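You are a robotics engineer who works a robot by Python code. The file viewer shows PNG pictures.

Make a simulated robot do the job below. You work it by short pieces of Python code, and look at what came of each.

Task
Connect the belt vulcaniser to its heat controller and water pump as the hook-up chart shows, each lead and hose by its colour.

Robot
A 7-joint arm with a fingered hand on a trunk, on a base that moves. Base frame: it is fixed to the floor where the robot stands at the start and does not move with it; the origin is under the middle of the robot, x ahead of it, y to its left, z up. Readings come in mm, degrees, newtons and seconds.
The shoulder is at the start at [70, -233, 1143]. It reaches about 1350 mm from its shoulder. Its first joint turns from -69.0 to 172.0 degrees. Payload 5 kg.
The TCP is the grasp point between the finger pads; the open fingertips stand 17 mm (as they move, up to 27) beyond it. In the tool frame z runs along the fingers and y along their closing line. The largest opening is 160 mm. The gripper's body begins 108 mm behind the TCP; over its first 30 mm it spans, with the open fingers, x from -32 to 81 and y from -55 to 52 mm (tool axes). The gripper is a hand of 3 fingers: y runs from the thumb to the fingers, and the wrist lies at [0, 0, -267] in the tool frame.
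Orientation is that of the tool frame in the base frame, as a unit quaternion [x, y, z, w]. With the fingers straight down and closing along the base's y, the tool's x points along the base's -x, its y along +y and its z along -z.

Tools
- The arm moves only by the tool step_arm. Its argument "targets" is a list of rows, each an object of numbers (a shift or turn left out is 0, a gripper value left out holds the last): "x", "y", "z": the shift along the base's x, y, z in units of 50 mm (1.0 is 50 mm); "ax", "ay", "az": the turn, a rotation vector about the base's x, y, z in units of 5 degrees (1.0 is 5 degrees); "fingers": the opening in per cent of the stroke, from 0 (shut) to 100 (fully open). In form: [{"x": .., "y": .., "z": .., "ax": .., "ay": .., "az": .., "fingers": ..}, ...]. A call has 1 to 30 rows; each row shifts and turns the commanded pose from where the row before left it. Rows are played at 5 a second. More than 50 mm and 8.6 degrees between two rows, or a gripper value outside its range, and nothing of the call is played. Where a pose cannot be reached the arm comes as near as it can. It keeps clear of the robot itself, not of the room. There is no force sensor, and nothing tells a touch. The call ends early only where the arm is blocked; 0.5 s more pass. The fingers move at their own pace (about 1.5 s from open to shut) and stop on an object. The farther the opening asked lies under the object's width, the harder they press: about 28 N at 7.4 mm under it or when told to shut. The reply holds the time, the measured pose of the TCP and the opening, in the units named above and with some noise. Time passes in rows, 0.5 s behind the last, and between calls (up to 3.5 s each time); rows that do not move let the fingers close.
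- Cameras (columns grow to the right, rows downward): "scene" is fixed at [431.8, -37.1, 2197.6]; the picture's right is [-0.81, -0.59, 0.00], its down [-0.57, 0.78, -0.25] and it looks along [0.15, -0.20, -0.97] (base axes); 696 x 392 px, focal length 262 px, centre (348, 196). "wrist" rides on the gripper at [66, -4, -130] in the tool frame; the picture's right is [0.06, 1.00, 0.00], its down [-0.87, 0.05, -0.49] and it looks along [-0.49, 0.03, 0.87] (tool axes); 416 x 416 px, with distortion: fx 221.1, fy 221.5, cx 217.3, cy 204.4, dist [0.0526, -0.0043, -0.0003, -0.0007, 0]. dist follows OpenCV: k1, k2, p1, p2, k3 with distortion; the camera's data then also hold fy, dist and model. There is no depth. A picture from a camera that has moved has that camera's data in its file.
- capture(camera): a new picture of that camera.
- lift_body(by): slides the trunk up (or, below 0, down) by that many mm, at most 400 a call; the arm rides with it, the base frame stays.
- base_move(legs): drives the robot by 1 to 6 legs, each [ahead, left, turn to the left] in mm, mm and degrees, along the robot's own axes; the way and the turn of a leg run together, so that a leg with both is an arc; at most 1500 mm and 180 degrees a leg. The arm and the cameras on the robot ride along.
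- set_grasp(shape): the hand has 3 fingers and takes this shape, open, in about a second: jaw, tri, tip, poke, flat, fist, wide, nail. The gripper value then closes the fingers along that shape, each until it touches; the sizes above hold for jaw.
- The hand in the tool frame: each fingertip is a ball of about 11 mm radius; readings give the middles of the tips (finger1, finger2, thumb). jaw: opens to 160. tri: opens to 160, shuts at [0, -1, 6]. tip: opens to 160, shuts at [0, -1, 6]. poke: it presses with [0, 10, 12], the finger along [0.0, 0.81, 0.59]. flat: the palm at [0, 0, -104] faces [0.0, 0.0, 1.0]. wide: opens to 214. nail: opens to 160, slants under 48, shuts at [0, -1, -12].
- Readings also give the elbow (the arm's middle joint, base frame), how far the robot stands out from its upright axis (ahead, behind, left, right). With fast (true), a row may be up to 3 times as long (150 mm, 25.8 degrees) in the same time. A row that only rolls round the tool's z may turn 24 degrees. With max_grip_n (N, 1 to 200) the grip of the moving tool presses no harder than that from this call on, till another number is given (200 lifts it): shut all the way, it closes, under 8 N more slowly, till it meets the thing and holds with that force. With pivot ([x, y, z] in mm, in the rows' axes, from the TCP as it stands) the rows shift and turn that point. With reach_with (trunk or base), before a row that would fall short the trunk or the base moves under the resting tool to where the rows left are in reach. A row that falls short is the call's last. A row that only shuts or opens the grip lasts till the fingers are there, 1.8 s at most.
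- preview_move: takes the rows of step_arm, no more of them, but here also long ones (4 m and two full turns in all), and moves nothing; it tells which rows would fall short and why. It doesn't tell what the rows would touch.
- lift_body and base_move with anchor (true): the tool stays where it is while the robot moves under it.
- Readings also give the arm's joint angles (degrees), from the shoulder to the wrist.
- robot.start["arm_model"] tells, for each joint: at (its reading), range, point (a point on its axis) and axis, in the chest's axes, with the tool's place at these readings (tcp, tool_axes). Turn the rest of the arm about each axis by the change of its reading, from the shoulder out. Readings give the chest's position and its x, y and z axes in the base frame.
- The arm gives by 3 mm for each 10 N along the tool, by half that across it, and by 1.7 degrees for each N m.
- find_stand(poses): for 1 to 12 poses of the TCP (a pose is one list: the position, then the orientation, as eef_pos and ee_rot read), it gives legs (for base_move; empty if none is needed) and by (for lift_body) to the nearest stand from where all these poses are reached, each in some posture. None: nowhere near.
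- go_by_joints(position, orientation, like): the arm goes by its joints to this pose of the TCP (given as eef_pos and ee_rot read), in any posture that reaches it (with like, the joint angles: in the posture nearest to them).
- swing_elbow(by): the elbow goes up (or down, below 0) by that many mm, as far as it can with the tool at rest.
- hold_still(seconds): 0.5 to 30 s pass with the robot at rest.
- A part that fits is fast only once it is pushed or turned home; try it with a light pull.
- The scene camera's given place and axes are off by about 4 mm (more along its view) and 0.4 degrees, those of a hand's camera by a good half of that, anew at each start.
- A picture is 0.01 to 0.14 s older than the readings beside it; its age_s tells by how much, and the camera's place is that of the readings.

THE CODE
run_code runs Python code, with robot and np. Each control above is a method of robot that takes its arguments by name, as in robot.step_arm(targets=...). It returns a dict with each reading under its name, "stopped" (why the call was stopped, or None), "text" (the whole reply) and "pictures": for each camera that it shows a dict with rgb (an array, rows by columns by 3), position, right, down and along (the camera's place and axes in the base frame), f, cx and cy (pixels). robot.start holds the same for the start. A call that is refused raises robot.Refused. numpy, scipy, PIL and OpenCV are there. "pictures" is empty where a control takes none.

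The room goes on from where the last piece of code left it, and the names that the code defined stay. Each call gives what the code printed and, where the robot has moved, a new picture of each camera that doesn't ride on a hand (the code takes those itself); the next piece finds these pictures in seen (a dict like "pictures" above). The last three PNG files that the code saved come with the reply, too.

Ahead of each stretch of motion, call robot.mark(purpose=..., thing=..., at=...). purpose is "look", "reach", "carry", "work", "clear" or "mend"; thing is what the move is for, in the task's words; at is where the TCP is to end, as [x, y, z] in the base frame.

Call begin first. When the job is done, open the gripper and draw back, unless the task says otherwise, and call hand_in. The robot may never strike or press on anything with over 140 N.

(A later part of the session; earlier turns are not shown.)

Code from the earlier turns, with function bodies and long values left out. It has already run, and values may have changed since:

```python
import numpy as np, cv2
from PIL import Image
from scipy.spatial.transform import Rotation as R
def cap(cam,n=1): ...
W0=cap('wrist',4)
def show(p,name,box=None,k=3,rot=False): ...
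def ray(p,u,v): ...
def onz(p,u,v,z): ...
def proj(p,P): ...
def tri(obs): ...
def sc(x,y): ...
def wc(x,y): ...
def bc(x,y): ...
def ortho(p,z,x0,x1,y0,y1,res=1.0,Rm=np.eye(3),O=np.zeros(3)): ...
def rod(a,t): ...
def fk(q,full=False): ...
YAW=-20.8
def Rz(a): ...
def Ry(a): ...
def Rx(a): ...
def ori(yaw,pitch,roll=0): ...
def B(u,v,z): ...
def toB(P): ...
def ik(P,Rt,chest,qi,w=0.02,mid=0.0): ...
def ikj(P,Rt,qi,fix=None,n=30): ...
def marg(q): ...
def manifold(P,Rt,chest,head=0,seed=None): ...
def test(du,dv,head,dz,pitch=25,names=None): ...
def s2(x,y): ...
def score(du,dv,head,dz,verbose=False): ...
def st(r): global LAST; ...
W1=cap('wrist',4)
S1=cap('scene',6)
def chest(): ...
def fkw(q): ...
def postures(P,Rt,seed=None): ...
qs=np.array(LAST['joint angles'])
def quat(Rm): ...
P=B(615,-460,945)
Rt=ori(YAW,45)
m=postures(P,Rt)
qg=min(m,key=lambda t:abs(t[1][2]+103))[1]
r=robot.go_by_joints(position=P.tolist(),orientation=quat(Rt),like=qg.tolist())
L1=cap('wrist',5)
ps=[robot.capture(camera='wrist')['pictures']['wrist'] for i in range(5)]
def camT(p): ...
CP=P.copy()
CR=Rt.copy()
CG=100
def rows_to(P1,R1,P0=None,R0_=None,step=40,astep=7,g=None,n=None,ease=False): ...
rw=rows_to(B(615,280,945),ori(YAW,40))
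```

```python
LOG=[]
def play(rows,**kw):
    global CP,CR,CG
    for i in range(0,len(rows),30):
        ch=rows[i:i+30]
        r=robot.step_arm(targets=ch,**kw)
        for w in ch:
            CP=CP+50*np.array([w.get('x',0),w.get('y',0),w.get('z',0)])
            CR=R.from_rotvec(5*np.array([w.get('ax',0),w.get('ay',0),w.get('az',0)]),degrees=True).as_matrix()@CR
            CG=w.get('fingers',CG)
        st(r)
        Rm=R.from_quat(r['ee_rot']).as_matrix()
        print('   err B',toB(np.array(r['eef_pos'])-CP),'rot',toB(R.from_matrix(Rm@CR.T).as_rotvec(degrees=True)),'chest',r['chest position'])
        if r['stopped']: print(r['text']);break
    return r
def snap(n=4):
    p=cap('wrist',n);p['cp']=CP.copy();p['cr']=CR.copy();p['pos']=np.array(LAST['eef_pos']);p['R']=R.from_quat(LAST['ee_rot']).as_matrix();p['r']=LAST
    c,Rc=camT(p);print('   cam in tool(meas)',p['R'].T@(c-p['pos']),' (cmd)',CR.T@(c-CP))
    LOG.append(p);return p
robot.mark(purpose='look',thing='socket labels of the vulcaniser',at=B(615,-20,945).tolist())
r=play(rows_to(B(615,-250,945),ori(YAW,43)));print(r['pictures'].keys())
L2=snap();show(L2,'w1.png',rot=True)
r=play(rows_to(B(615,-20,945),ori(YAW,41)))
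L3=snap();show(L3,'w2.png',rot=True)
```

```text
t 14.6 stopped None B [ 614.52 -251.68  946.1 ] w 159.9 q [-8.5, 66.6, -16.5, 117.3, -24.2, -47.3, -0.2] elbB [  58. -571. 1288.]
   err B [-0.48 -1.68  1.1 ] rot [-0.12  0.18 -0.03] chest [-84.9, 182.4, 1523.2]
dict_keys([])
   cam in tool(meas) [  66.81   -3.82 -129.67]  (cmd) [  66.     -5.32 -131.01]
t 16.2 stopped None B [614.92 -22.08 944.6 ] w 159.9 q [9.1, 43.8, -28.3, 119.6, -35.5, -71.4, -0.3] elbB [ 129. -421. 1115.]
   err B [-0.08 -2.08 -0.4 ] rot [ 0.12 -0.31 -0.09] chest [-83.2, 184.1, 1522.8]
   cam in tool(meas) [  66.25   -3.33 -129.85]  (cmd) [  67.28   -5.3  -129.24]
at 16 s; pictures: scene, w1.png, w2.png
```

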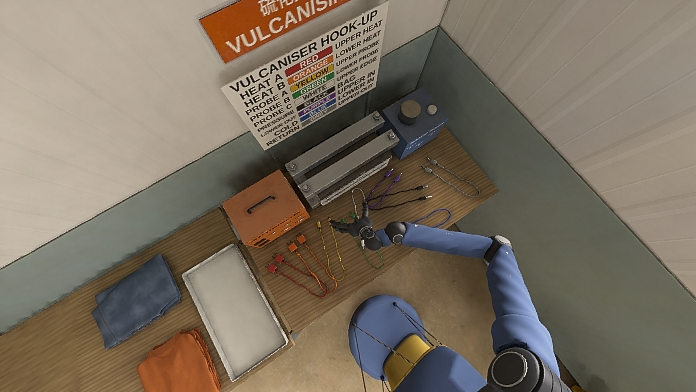

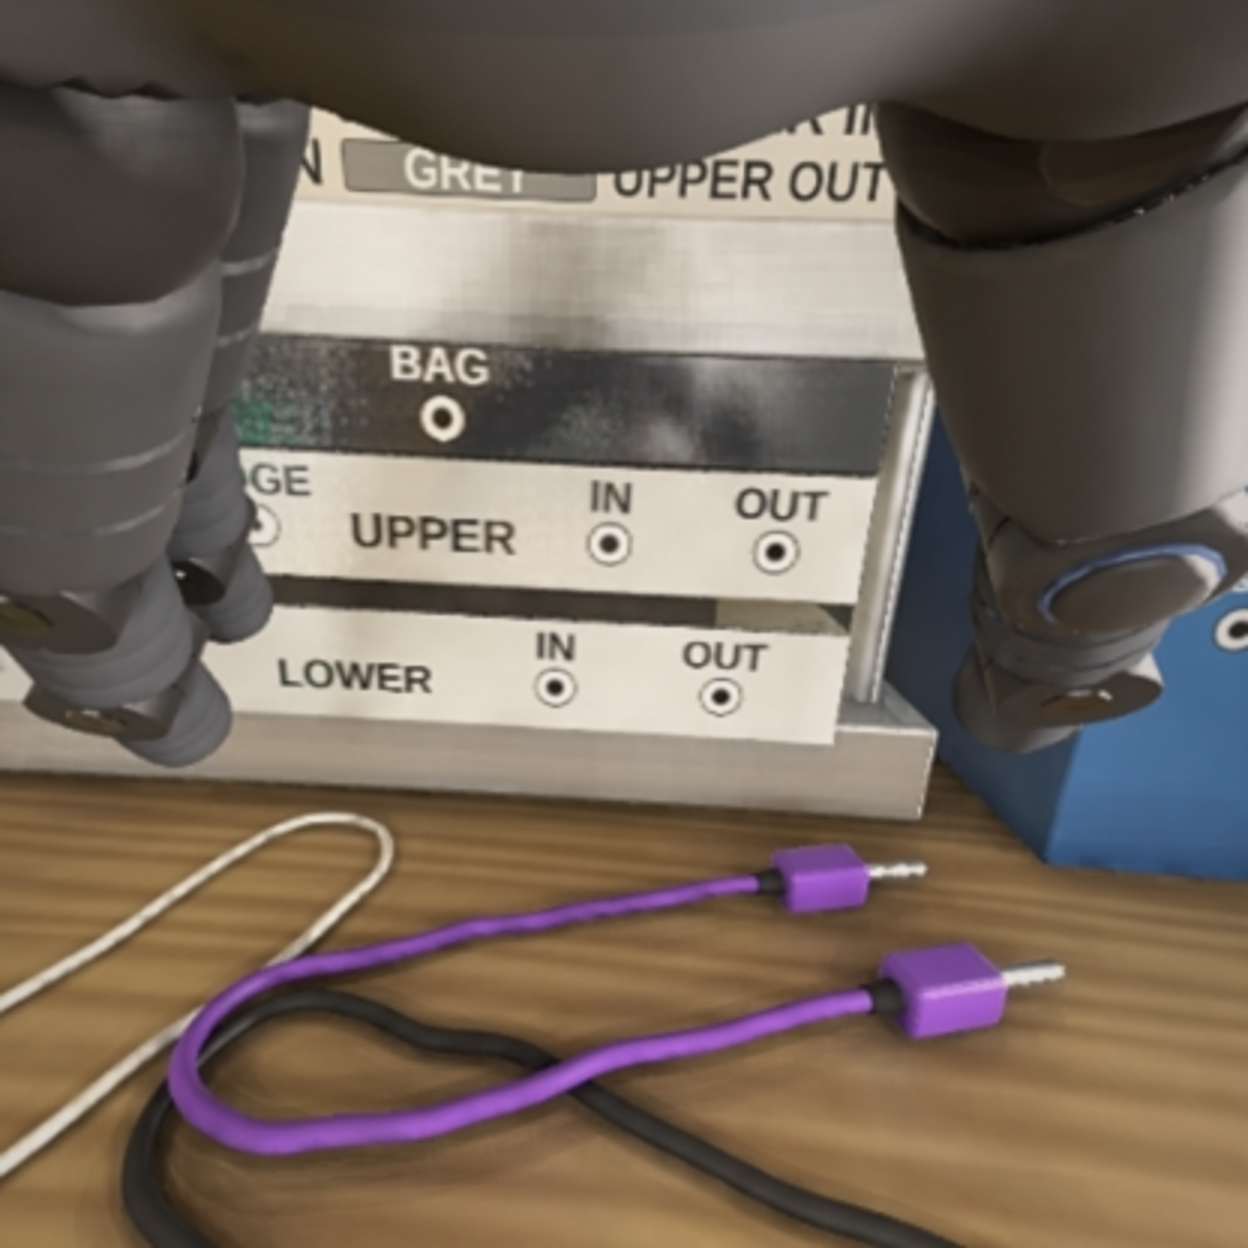

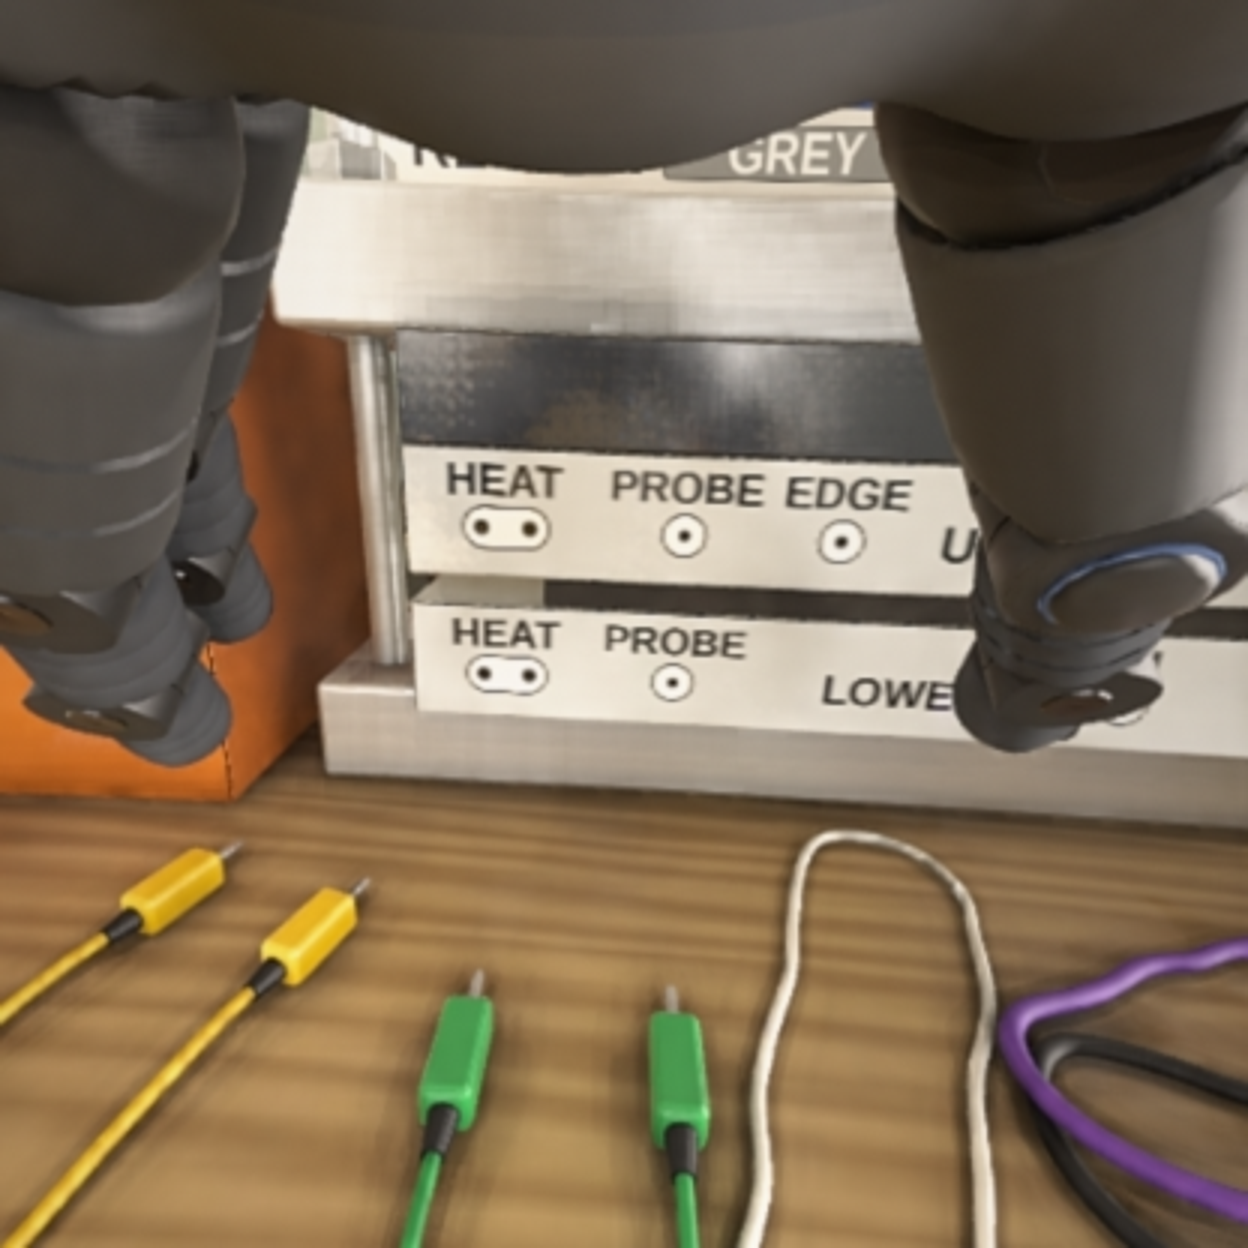

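```python
def pick_post(P,Rt,j3=-108,verbose=False):
    m=[]
    for seed in ([70,40,-108,100,-50,-35,60],[10,50,-30,110,-50,-30,0],LAST['joint angles']):
        m+=[t for t in postures(P,Rt,seed) if t[0]>3]
    m.sort(key=lambda t:abs(t[1][2]-j3))
    if verbose:
        for t in m[:6]: print('  ',round(t[0]),t[1].round(),toB(t[2]).round())
    return m[0][1]
def jpath(qg):
    qs=np.array(LAST['joint angles'])
    for s_ in np.linspace(0,1,11):
        p,Rm,pts=fkw(qs+(qg-qs)*s_);print(toB(p).round(),toB(Rm[:,2]*100).round(),toB(Rm[:,1]*100).round(),'elb',toB(pts[3]).round(),'wr',toB(pts[5]).round())
Pn=B(615,280,935);Rn=ori(YAW,33)
qg=pick_post(Pn,Rn,-115,True);jpath(qg)
```

```text
18 [  85.   15. -119.  102.  -66.  -43.   98.] [ 524.  -82. 1457.]
   14 [  80.   18. -111.  101.  -70.  -47.   94.] [ 516. -108. 1412.]
   21 [  90.   12. -126.  102.  -61.  -40.  101.] [ 527.  -50. 1500.]
   9 [  74.   20. -103.  101.  -75.  -51.   91.] [ 503. -127. 1368.]
   9 [  74.   20. -103.  101.  -75.  -51.   91.] [ 503. -127. 1368.]
   14 [  94.    8. -133.  103.  -56.  -36.  105.] [ 525.  -13. 1541.]
[612. -19. 948.] [ 66.  -0. -75.] [  0. 100.  -0.] elb [ 132. -420. 1116.] wr [ 436.  -18. 1148.]
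[610.  77. 944.] [ 64.  12. -76.] [-4. 99. 12.] elb [ 182. -385. 1111.] wr [ 439.   45. 1146.]
[600. 167. 944.] [ 61.  23. -76.] [-8. 97. 22.] elb [ 234. -349. 1116.] wr [ 438.  106. 1147.]
[583. 244. 946.] [ 56.  31. -77.] [-12.  95.  30.] elb [ 286. -313. 1130.] wr [ 433.  162. 1151.]
[561. 306. 946.] [ 51.  36. -78.] [-15.  93.  34.] elb [ 335. -276. 1153.] wr [ 425.  209. 1154.]
[541. 350. 942.] [ 47.  38. -80.] [-17.  92.  34.] elb [ 382. -240. 1186.] wr [ 417.  248. 1155.]
[527. 374. 935.] [ 43.  37. -82.] [-17.  93.  32.] elb [ 424. -205. 1227.] wr [ 412.  276. 1155.]
[524. 378. 926.] [ 42.  32. -85.] [-17.  95.  27.] elb [ 460. -172. 1276.] wr [ 412.  294. 1152.]
[537. 362. 918.] [ 44.  23. -87.] [-14.  97.  19.] elb [ 489. -140. 1331.] wr [ 421.  300. 1150.]
[568. 329. 919.] [ 48.  13. -87.] [-8. 99. 10.] elb [ 511. -110. 1392.] wr [ 440.  295. 1151.]
[615. 280. 935.] [ 54.   0. -84.] [  0. 100.   0.] elb [ 524.  -82. 1457.] wr [ 470.  280. 1159.]
at 16 s; pictures: none, as the robot has not moved
```

```python
robot.mark(purpose='look',thing='socket labels of the heat controller',at=Pn.tolist())
r=robot.swing_elbow(by=340);st(r)
rw=rows_to(Pn,Rn)
print(robot.preview_move(targets=rw)['text'])
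r=play(rw)
L4=snap();show(L4,'w1.png',rot=True)
```

```text
t 20.9 stopped None B [616.19 -22.34 944.  ] w 159.9 q [80.7, 53.2, -120.2, 119.6, -34.8, -60.5, 55.3] elbB [ 392. -426. 1446.]
every row is in reach
fingertips at the last pose, as now bent (base frame): [[697.0, 131.0, 922.0], [721.0, 122.0, 939.0], [644.0, -44.0, 931.0]]
t 23.1 stopped None B [613.71 279.87 937.2 ] w 159.9 q [76.9, 19.1, -106.4, 101.9, -74.4, -49.7, 94.1] elbB [ 509. -118. 1389.]
   err B [-1.29 -0.13  2.2 ] rot [ 0.14 -0.16  0.17] chest [-80.7, 185.8, 1521.3]
   cam in tool(meas) [  67.45   -4.16 -129.97]  (cmd) [  67.69   -4.82 -132.31]
at 23 s; pictures: scene, w1.png
```

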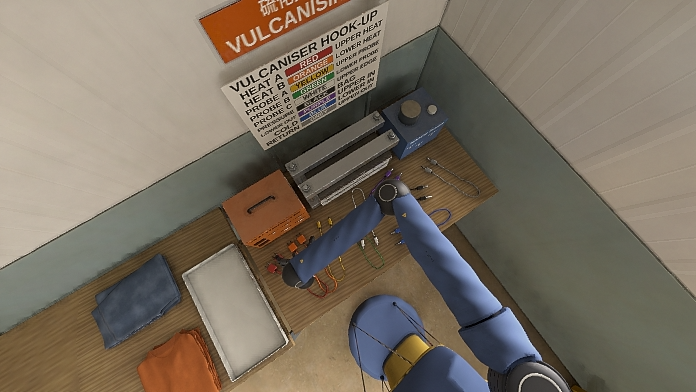

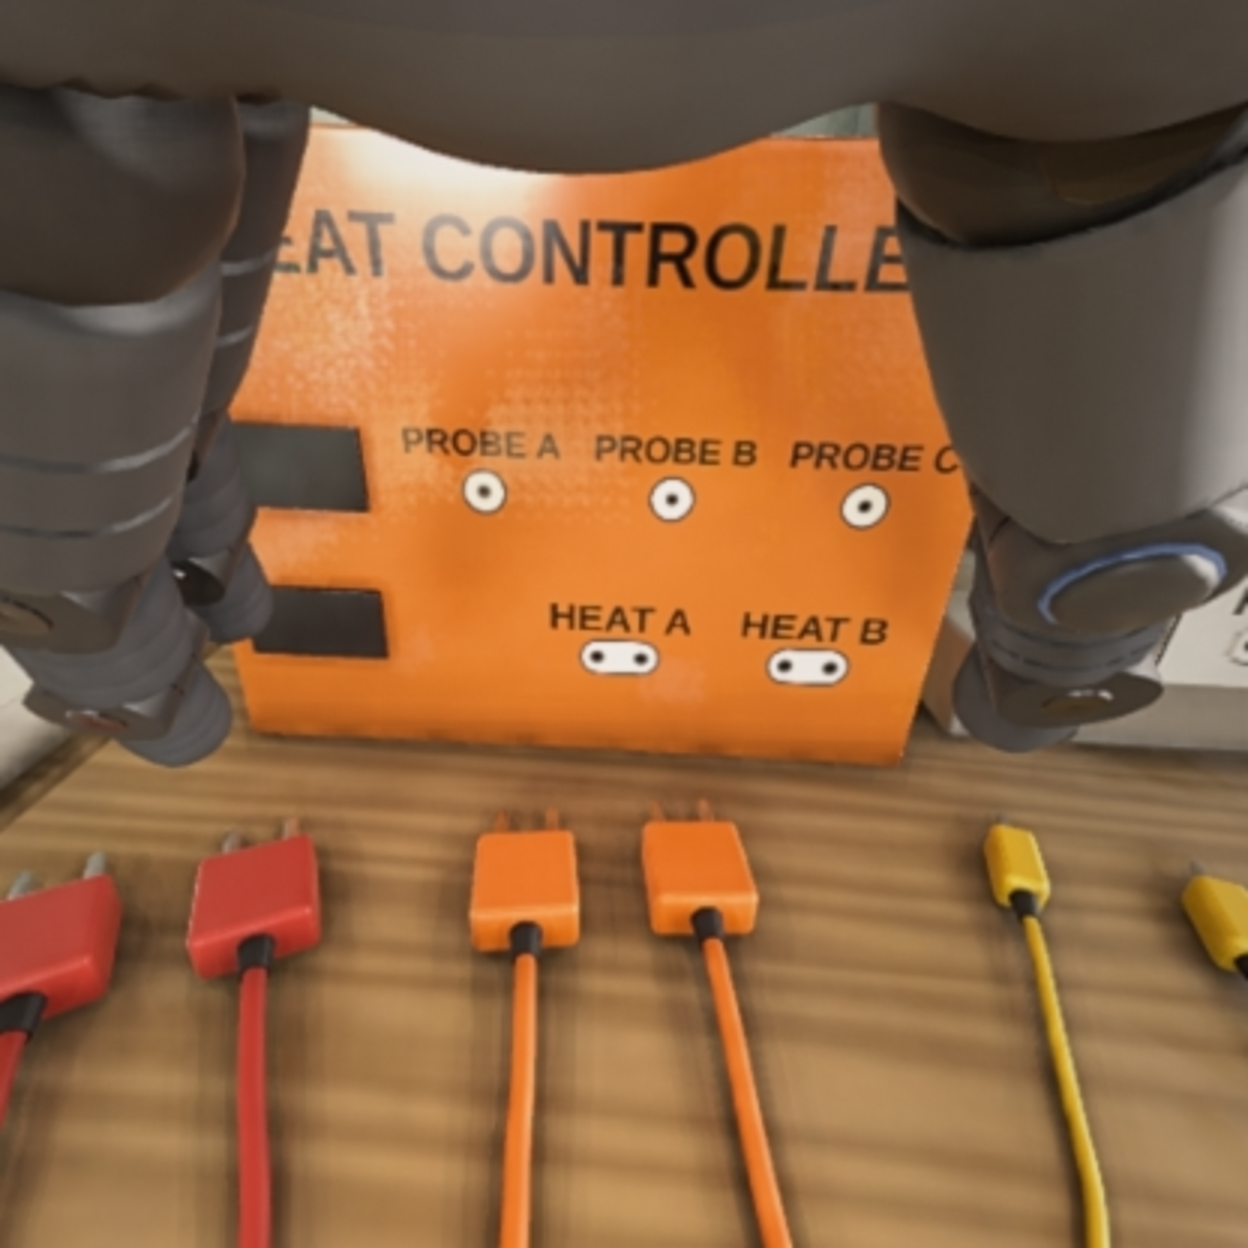

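```python
def rc(x,y,k=3): return (415.5-x/k,415.5-y/k)   # coords in my rotated x3 display -> pixel
def blob(p,u,v,r=4.0,dark=True):
    g=p['f32'].mean(2)
    for it in range(5):
        ys,xs=np.mgrid[int(v-r-2):int(v+r+3),int(u-r-2):int(u+r+3)]
        m=((xs-u)**2+(ys-v)**2)<=r*r
        gg=g[ys,xs];hi=np.percentile(gg[m],85);lo=gg[m].min()
        w=np.clip(hi-(hi-lo)*0.25-gg,0,None)*m
        u,v=(w*xs).sum()/w.sum(),(w*ys).sum()/w.sum()
    return u,v
def onu(p,u,v,U):
    o,d=ray(p,u,v);o=toB(o);d=toB(d);return o+d*(U-o[0])/d[0]
det={'PRESSURE':[(L1,683,605),(L2,1239,629)],'COLD':[(L1,844,731)],'LOUT':[(L1,222,677),(L2,720,696)],'LIN':[(L2,555,688)],'UIN':[(L2,609,544)],'UOUT':[(L2,775,552)],'BAG':[(L2,442,418)],
'EDGE':[(L3,841,541),(L2,258,526)],'UPROBE':[(L3,684,536)],'LPROBE':[(L3,672,682)],'UH1':[(L3,482,526)],'UH2':[(L3,529,529)],'LH1':[(L3,484,673)],'LH2':[(L3,528,675)],
'PA':[(L4,484,491)],'PB':[(L4,672,499)],'PC':[(L4,864,506)],'HA1':[(L4,597,656)],'HA2':[(L4,641,659)],'HB1':[(L4,784,665)],'HB2':[(L4,830,668)]}
DET={}
for n,l in det.items():
    o=[(p,*blob(p,*rc(x,y))) for p,x,y in l];DET[n]=o
    print(n,onu(*o[0],742),(lambda t:(toB(t[0]),t[1]))(tri(o)) if len(o)>1 else '')
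def T(n,*l):
    X,e=tri([(p,*rc(x,y)) for p,x,y in l]);print(n,toB(X),np.round(e,1));return toB(X)
T('pump bl',(L1,566,839),(L2,1046,862),(W1,953,771))
T('vul base br',(L1,485,802),(L2,920,819))
T('lower br',(L1,344,723),(L2,835,744))
T('upper br',(L1,334,582),(L2,866,603))
T('upper tr',(L1,328,453),(L2,877,478))
T('ctrl br',(L3,231,800),(L4,899,765),(W1,355,633))
T('purple tip1',(L1,413,843),(L2,925,868),(W1,883,776))
T('purple tip2',(L1,436,930),(L2,1063,970),(W1,910,836))
T('purple2 rel',(L1,186,967),(L2,871,999))
T('purple1 rel',(L1,210,862),(L2,757,884))
T('yel1 rel',(L3,105,936),(L4,1030,916),(W1,324,713))
T('yel1 tip',(L3,241,846),(L4,1001,815),(W1,361,672))
T('BAG',(L2,442,418),(W1,692,614))
T('COLD',(L1,844,731),(W1,1137,784))
T('PRESS',(L1,683,605),(W1,1080,741))
```

```text
PRESSURE [ 742.   -491.07  928.32] (array([ 736.47, -490.5 ,  929.59]), [0.01539026270352766, 0.015390262703351433])
COLD [ 742.   -562.08  877.78] 
LOUT [ 742.   -297.93  886.74] (array([ 736.29, -301.52,  888.94]), [0.029897437122532382, 0.02989743712263644])
LIN [ 742.   -231.48  886.22] 
UIN [ 742.   -251.53  949.47] 
UOUT [ 742.   -317.49  949.71] 
BAG [ 742.   -185.43  993.86] 
EDGE [ 742.   -112.87  949.63] (array([ 735.19, -110.58,  951.26]), [0.361085721488533, 0.36108572148850354])
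UPROBE [742.   -51.85 949.39] 
LPROBE [742.   -52.19 886.31] 
UH1 [742.    29.   949.22] 
UH2 [742.     9.73 949.24] 
LH1 [742.    28.93 885.9 ] 
LH2 [742.     9.49 886.06] 
PA [742.   329.43 936.68] 
PB [742.   255.59 936.79] 
PC [742.   181.98 936.97] 
HA1 [742.   282.56 865.02] 
HA2 [742.   263.15 864.98] 
HB1 [742.   200.59 865.19] 
HB2 [742.   181.2  865.24] 
pump bl [ 738.18 -448.06  821.16] [1.2 0.3 1.4]
vul base br [ 763.29 -405.68  821.68] [0.3 0.3]
lower br [ 736.58 -351.05  870.84] [0. 0.]
upper br [ 733.06 -352.31  932.89] [0.3 0.3]
upper tr [ 739.83 -350.56  980.54] [0.7 0.7]
ctrl br [737.19 143.83 819.94] [0.4 0.5 0.7]
purple tip1 [ 714.63 -386.08  829.56] [0.1 0.2 0.2]
purple tip2 [ 666.49 -409.31  829.56] [0.3 0.5 0.6]
purple2 rel [ 644.39 -339.67  831.31] [0.2 0.2]
purple1 rel [ 695.26 -315.36  830.28] [0. 0.]
yel1 rel [648.92 133.43 827.05] [0.8 1.9 2.5]
yel1 tip [698.24 118.02 825.49] [0.7 2.3 2.4]
BAG [ 737.64 -186.98  994.11] [0.5 0.5]
COLD [ 739.01 -561.39  879.37] [0.6 0.6]
PRESS [ 738.77 -491.14  929.49] [0.6 0.6]
at 23 s; pictures: none, as the robot has not moved
```

```python
robot.mark(purpose='reach',thing='orange lead plug',at=B(640,255,830).tolist())
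r=robot.set_grasp(shape='tip');st(r);print(r['text'])
L5=snap();show(L5,'w1.png',rot=True)
```

```text
t 24.0 stopped None B [613.99 279.98 936.1 ] w 159.9 q [76.9, 19.0, -106.3, 101.7, -74.3, -49.6, 93.9] elbB [ 509. -116. 1391.]
time_s: 24.0
eef_pos: [673.4, 43.7, 936.1]
ee_rot: [0.173, 0.943, -0.049, 0.28]
grip_width: 159.9
shape: tip
fingertips: [[15.1, 89.6, 5.9], [-15.4, 90.1, 6.8], [-0.2, -92.3, 5.2]]
joint angles: [76.9, 19.0, -106.3, 101.7, -74.3, -49.6, 93.9]
elbow: [434.4, -288.9, 1390.6]
trunk travel left (down, up): [-913.0, 27.0]
robot x, y, heading: [-86.6, 188.6, -9.9]
stands out: [823.0, 280.0, 280.0, 467.0]
chest position: [-80.5, 186.0, 1521.3]
chest axes: [[0.9846, -0.1748, -0.0049], [0.1749, 0.9846, 0.0025], [0.0044, -0.0033, 1.0]]
   cam in tool(meas) [  65.78   -3.25 -130.93]  (cmd) [  66.09   -3.79 -132.35]
at 24 s; pictures: scene, w1.png
```

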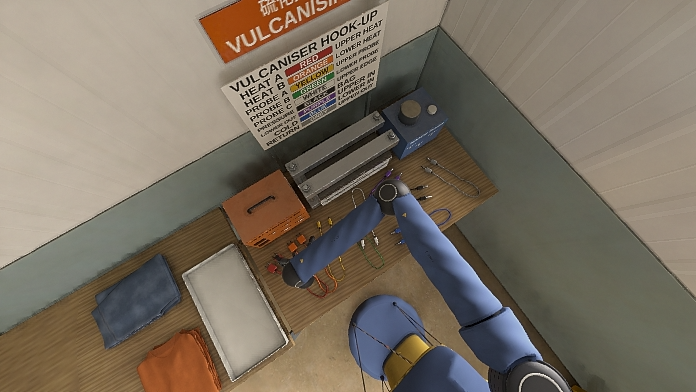

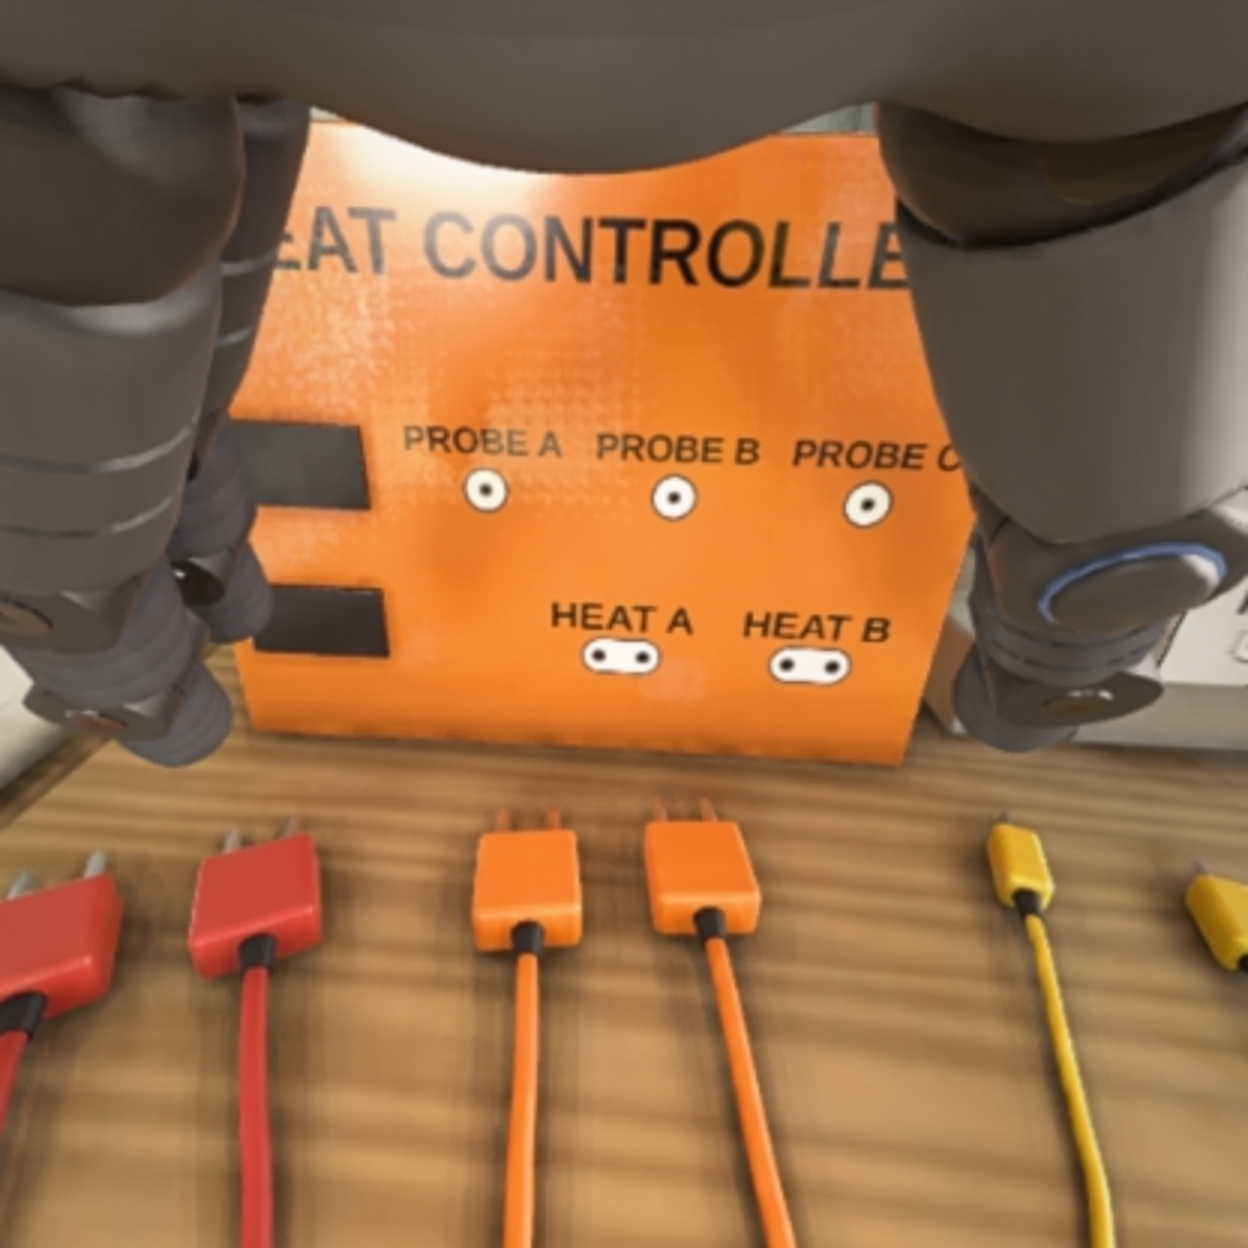

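```python
def Z(p,x,y,z): return toB(onz(p,*rc(x,y),z))
print('or2 bottom',Z(L4,654,935,820.5),Z(L4,752,932,820.5))
for z in (834,836,838,840):
    print(z,[Z(L4,*a,z) for a in [(643,823),(736,820),(757,893),(650,897)]])
print('pins',Z(L4,655,803,829),Z(L4,704,801,829))
print('or1',[Z(L4,*a,837) for a in [(480,832),(573,830),(580,906),(471,908)]],Z(L4,500,811,829),Z(L4,552,810,829))
show(L4,'a.png',(140,80,370,165),6,True)
show(L3,'b.png',(160,10,400,145),6,True)
show(L1,'c.png',(0,0,416,150),3.6,True)
```

```text
or2 bottom [637.46 257.5  820.5 ] [641.32 224.99 820.5 ]
834 [array([673.91, 261.35, 834.  ]), array([678.59, 226.56, 834.  ]), array([645.27, 224.48, 834.  ]), array([640.66, 259.61, 834.  ])]
836 [array([671.77, 261.5 , 836.  ]), array([676.39, 227.11, 836.  ]), array([643.46, 225.05, 836.  ]), array([638.89, 259.79, 836.  ])]
838 [array([669.62, 261.66, 838.  ]), array([674.2 , 227.67, 838.  ]), array([641.64, 225.63, 838.  ]), array([637.13, 259.97, 838.  ])]
840 [array([667.48, 261.82, 840.  ]), array([672.  , 228.23, 840.  ]), array([639.82, 226.21, 840.  ]), array([635.36, 260.15, 840.  ])]
pins [690.74 256.03 829.  ] [693.67 236.45 829.  ]
or1 [array([661.54, 319.38, 837.  ]), array([665.09, 286.67, 837.  ]), array([632.83, 281.9 , 837.  ]), array([629.66, 315.54, 837.  ])] [681.19 316.07 829.  ] [683.35 296.17 829.  ]
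at 24 s; pictures: a.png, b.png, c.png
```

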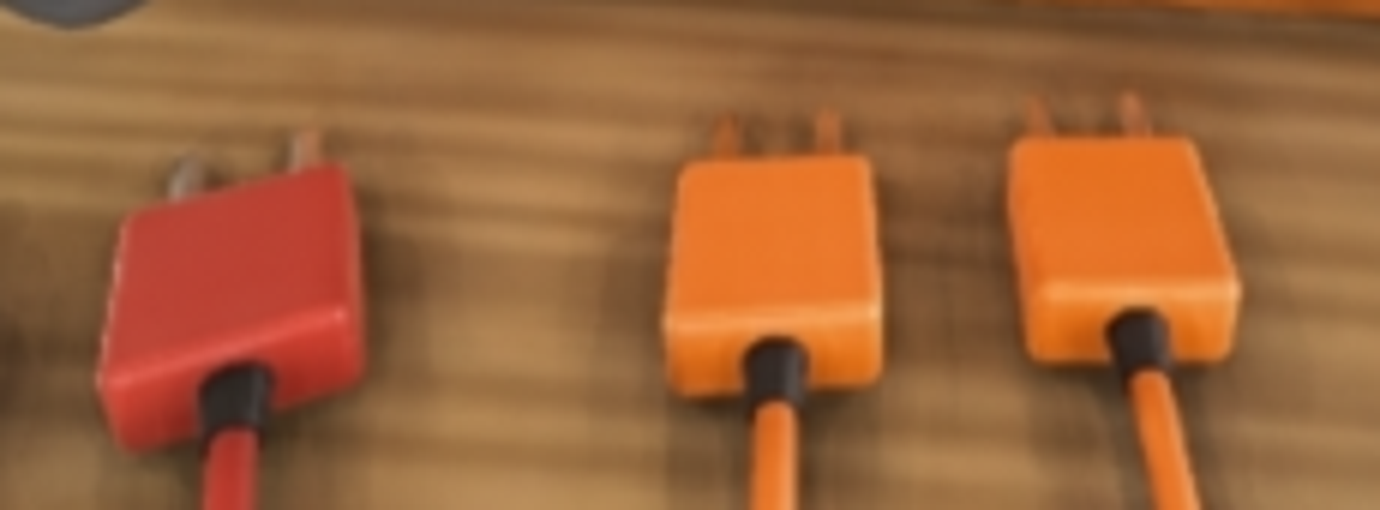

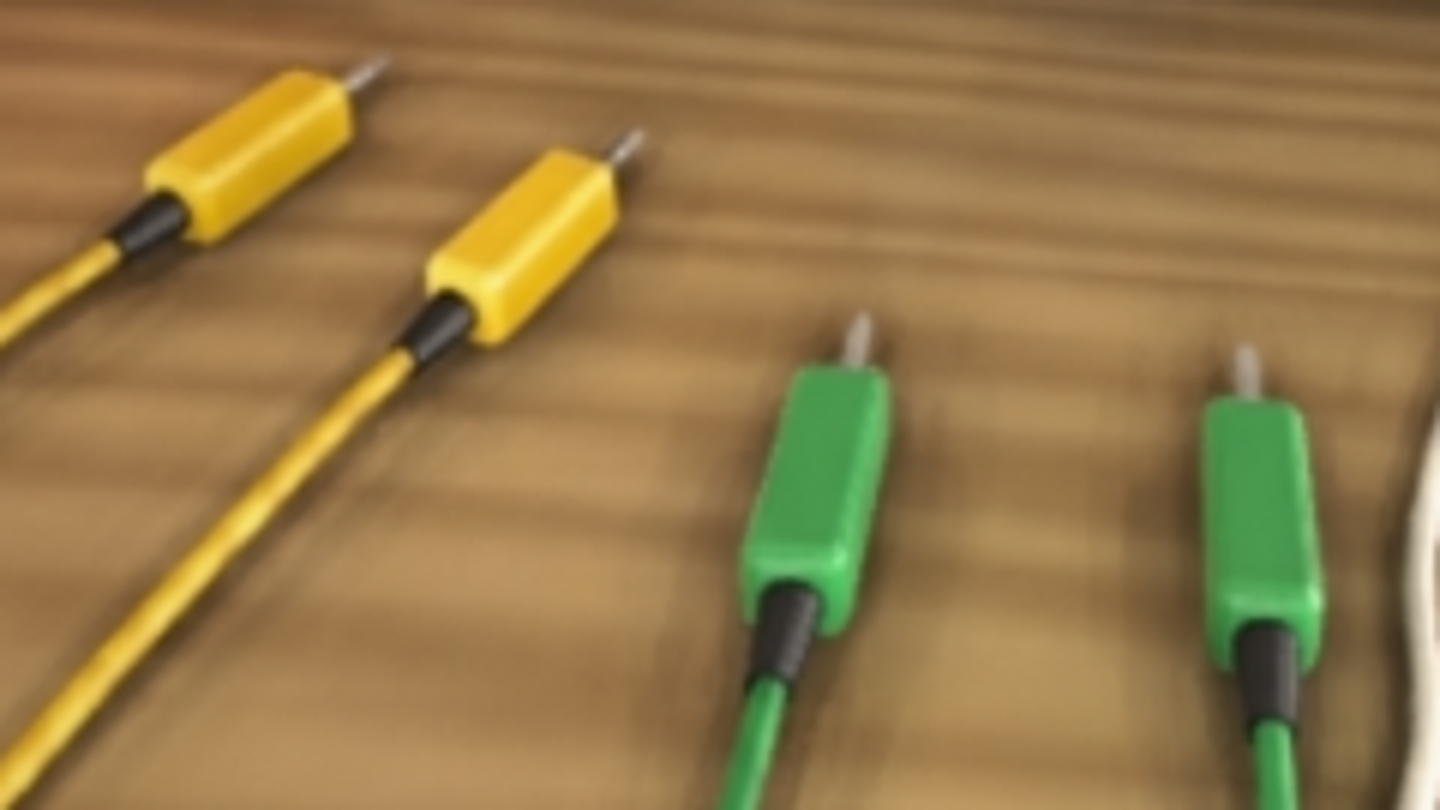

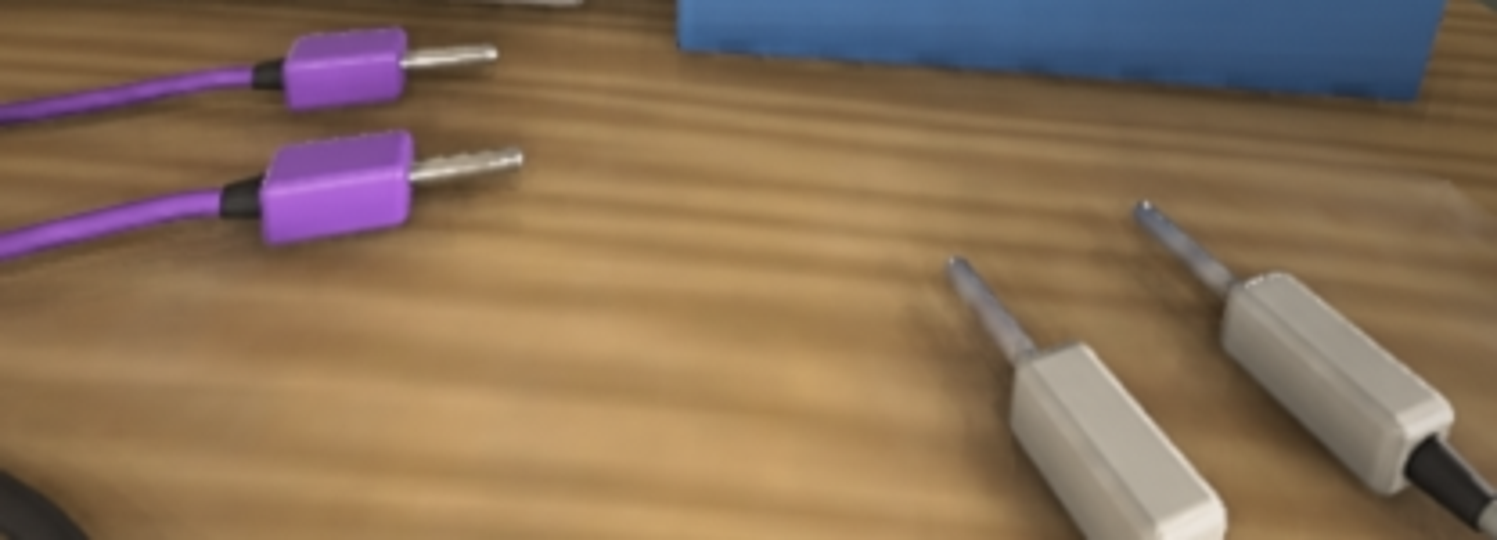

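```python
Rn=ori(YAW+7,27)
Pn=B(650,244,836)-Rn[:,2]*40
robot.mark(purpose='reach',thing='orange lead plug',at=Pn.tolist())
rw=rows_to(Pn,Rn,n=6,g=28)
r=play(rw);print(r['fingertips'])
L6=snap();show(L6,'w1.png',rot=True)
```

```text
t 25.7 stopped None B [632.11 241.29 872.7 ] w 68.4 q [74.6, 25.2, -108.6, 98.4, -58.0, -43.6, 70.9] elbB [ 493. -177. 1374.]
   err B [ 0.14 -0.49  1.06] rot [ 0.02 -0.15  0.09] chest [-80.0, 183.7, 1522.4]
[[14.9, 38.2, 6.4], [-15.2, 37.1, 7.3], [0.3, -51.9, 4.9]]
   cam in tool(meas) [  67.09   -2.98 -130.83]  (cmd) [  66.88   -3.68 -131.56]
at 26 s; pictures: scene, w1.png
```

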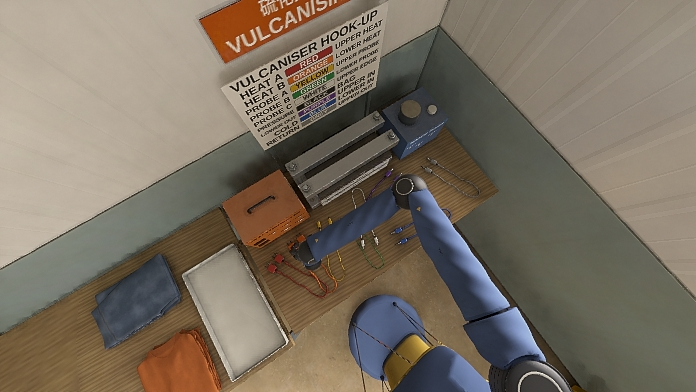

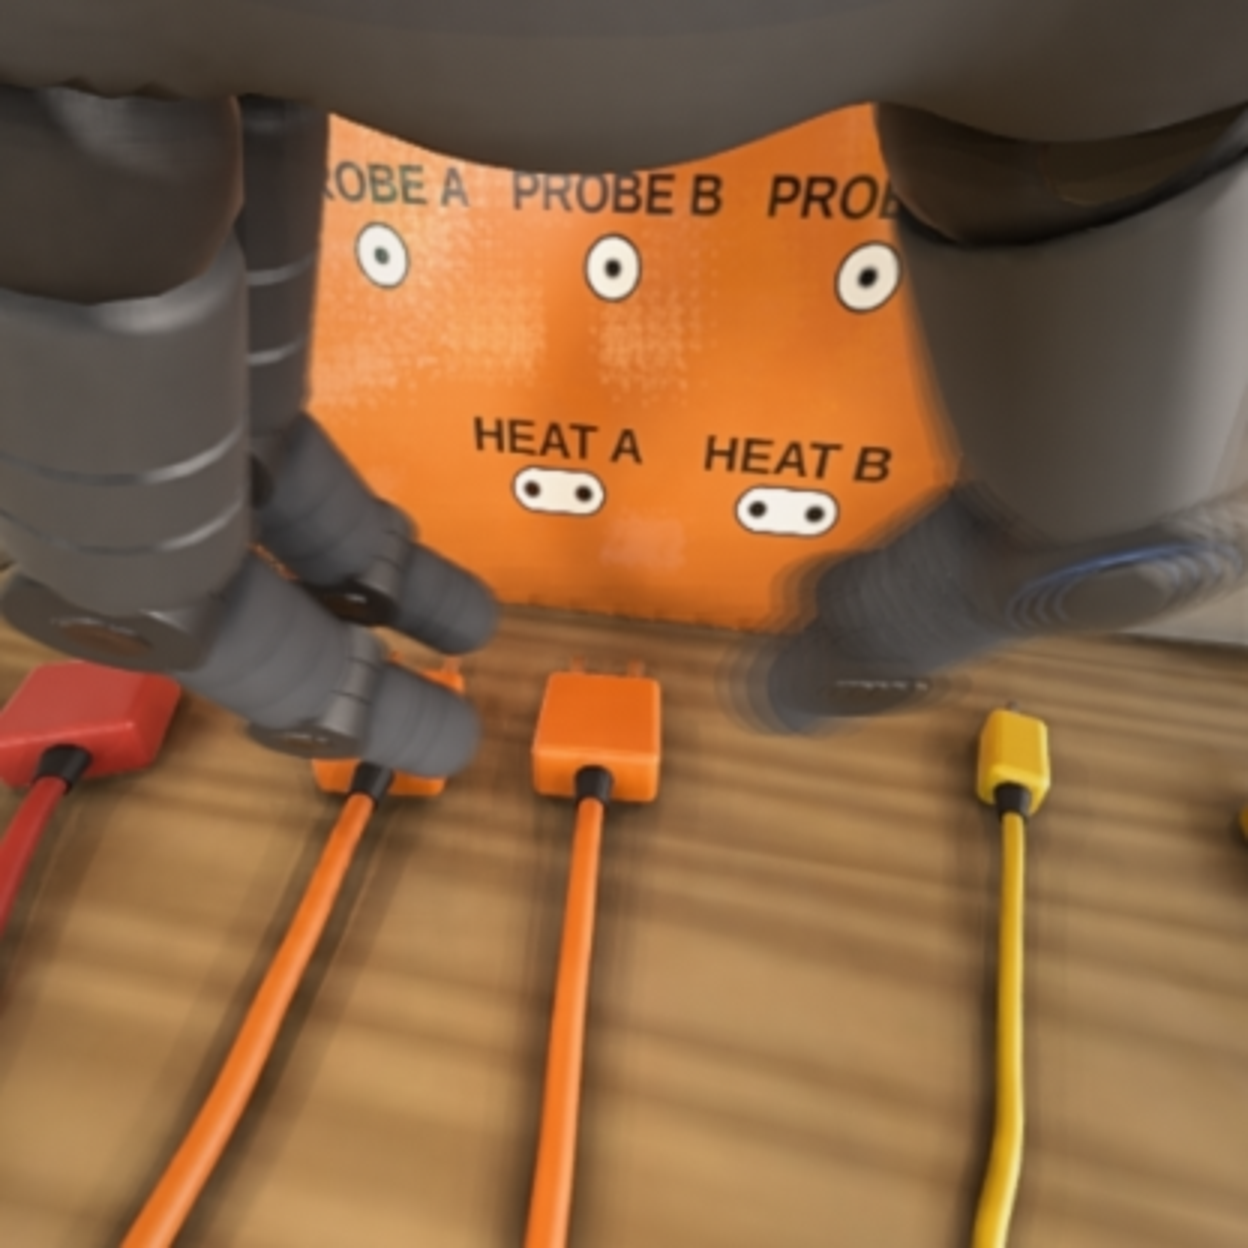

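```python
L6b=snap();show(L6b,'w1.png',rot=True)
print(L6b['position'],L6['position'])
# camera in tool
cs=[];Rs=[]
for p in LOG:
    c,Rc=camT(p);cs.append(p['R'].T@(c-p['pos']));Rs.append(p['R'].T@Rc)
CT=np.mean(cs,0);CRT=R.from_matrix(np.array(Rs)).mean().as_matrix();print(CT,CRT.T)
def toolcam(p): 
    q=dict(p);q['position']=CT;q['right'],q['down'],q['along']=CRT.T;return q
def onx(p,x,y,X):
    o,d=ray(toolcam(p),*rc(x,y));return o+d*(X-o[0])/d[0]
for X in (26,28,30):
    print(X,'open',onx(L5,20,620,X+2),onx(L5,95,717,X),'half',onx(L6,100,635,X+2),onx(L6,305,738,X))
print('F2',onx(L5,190,575,-3),onx(L6,352,598,-3))
print('thumb open',onx(L5,1140,585,17),onx(L5,1085,700,13))
for P_ in [(15,90,6),(-15,90,6.8),(0,-92.3,5.2)]: print((415.5-proj(toolcam(L5),np.array(P_,float)))*3)
```

```text
cam in tool(meas) [  67.09   -2.98 -130.83]  (cmd) [  66.88   -3.68 -131.56]
[559.9  26.5 958.5] [559.9  26.5 958.5]
[  66.74   -3.42 -130.35] [[ 0.06  1.    0.  ]
 [-0.87  0.05 -0.49]
 [-0.49  0.03  0.87]]
26 open [ 28.    70.06 -57.37] [ 26.    87.03 -18.83] half [ 28.    62.33 -54.42] [ 26.    52.52 -13.22]
28 open [ 30.    66.27 -61.13] [ 28.    82.59 -24.3 ] half [ 30.    58.94 -58.34] [ 28.    49.77 -18.97]
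30 open [ 32.    62.47 -64.9 ] [ 30.    78.15 -29.78] half [ 32.    55.54 -62.26] [ 30.    47.02 -24.72]
F2 [ -3.    79.82 -21.3 ] [ -3.    50.06 -15.97]
thumb open [ 17.   -66.41 -61.22] [ 13.   -86.21 -20.78]
[[179.61 712.58]]
[[228.29 598.06]]
[[1018.49  695.01]]
at 26 s; pictures: w1.png
```

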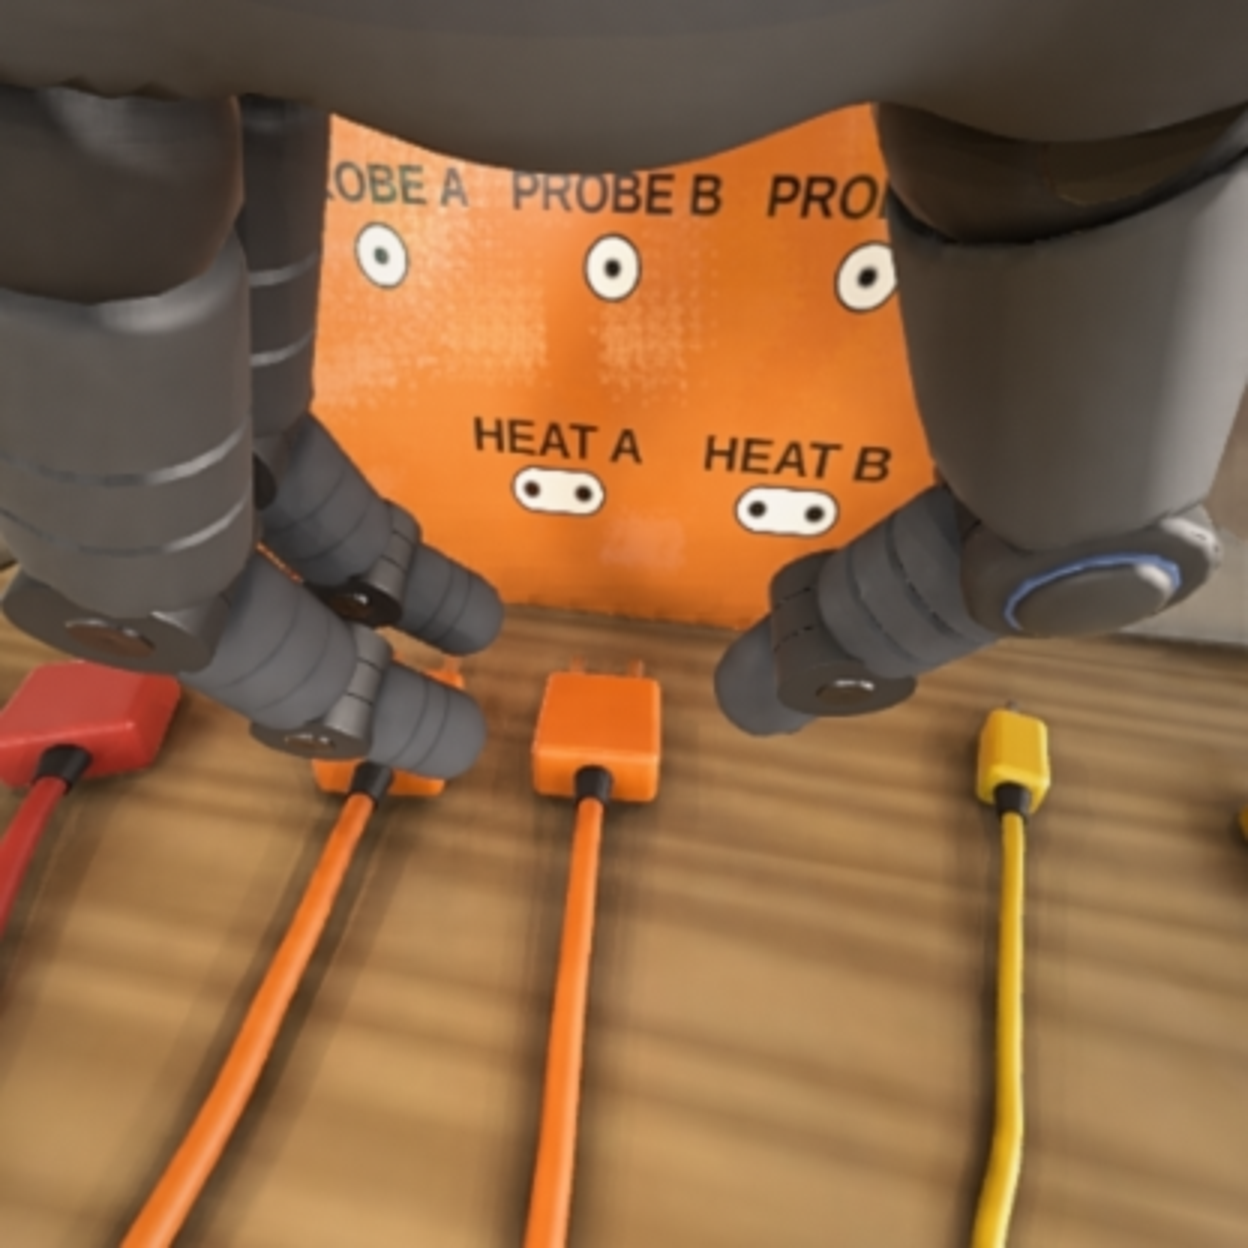

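```python
def ony(p,x,y,zz):
    o,d=ray(toolcam(p),*rc(x,y));return o+d*(zz-o[2])/d[2]
for X in (11,12,13): print('thumb DIP',onx(L6b,850,688,X),'PIP',onx(L6b,1105,588,X+5),'open DIP',onx(L5,1085,700,X))
for X in (26,27): print('F1 DIP',onx(L6b,310,740,X),onx(L6b,110,635,X+2),'F2',onx(L6b,355,598,X-30))
tc=toolcam(L6b)
im=np.array(Image.fromarray(L6b['rgb']).resize((1248,1248),Image.BICUBIC).rotate(180))
def sph(n=200):
    i=np.arange(n)+0.5;ph=np.arccos(1-2*i/n);th=np.pi*(1+5**.5)*i
    return np.stack([np.cos(th)*np.sin(ph),np.sin(th)*np.sin(ph),np.cos(ph)],-1)
SP=sph(400)
for c in [(15,33,6.4),(-15,33,7.2),(0,-34,5)]:
    uv=(415.5-proj(tc,np.array(c)+11*SP))*3
    h=cv2.convexHull(uv.astype(np.float32));cv2.polylines(im,[h.astype(np.int32)],True,(0,255,0),1)
Image.fromarray(im).crop((200,450,1100,900)).resize((1500,750),Image.BICUBIC).save('a.png')
```

```text
thumb DIP [ 11.   -48.15 -15.96] PIP [ 16.   -64.28 -58.87] open DIP [ 11.   -89.29 -16.7 ]
thumb DIP [ 12.   -47.35 -18.01] PIP [ 17.   -63.08 -60.28] open DIP [ 12.   -87.75 -18.74]
thumb DIP [ 13.   -46.55 -20.06] PIP [ 18.   -61.88 -61.69] open DIP [ 13.   -86.21 -20.78]
F1 DIP [ 26.    51.95 -12.25] [ 28.    60.99 -54.57] F2 [ -4.    50.19 -14.39]
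F1 DIP [ 27.    50.6  -15.15] [ 29.    59.32 -56.52] F2 [ -3.    49.43 -16.03]
at 26 s; pictures: a.png
```

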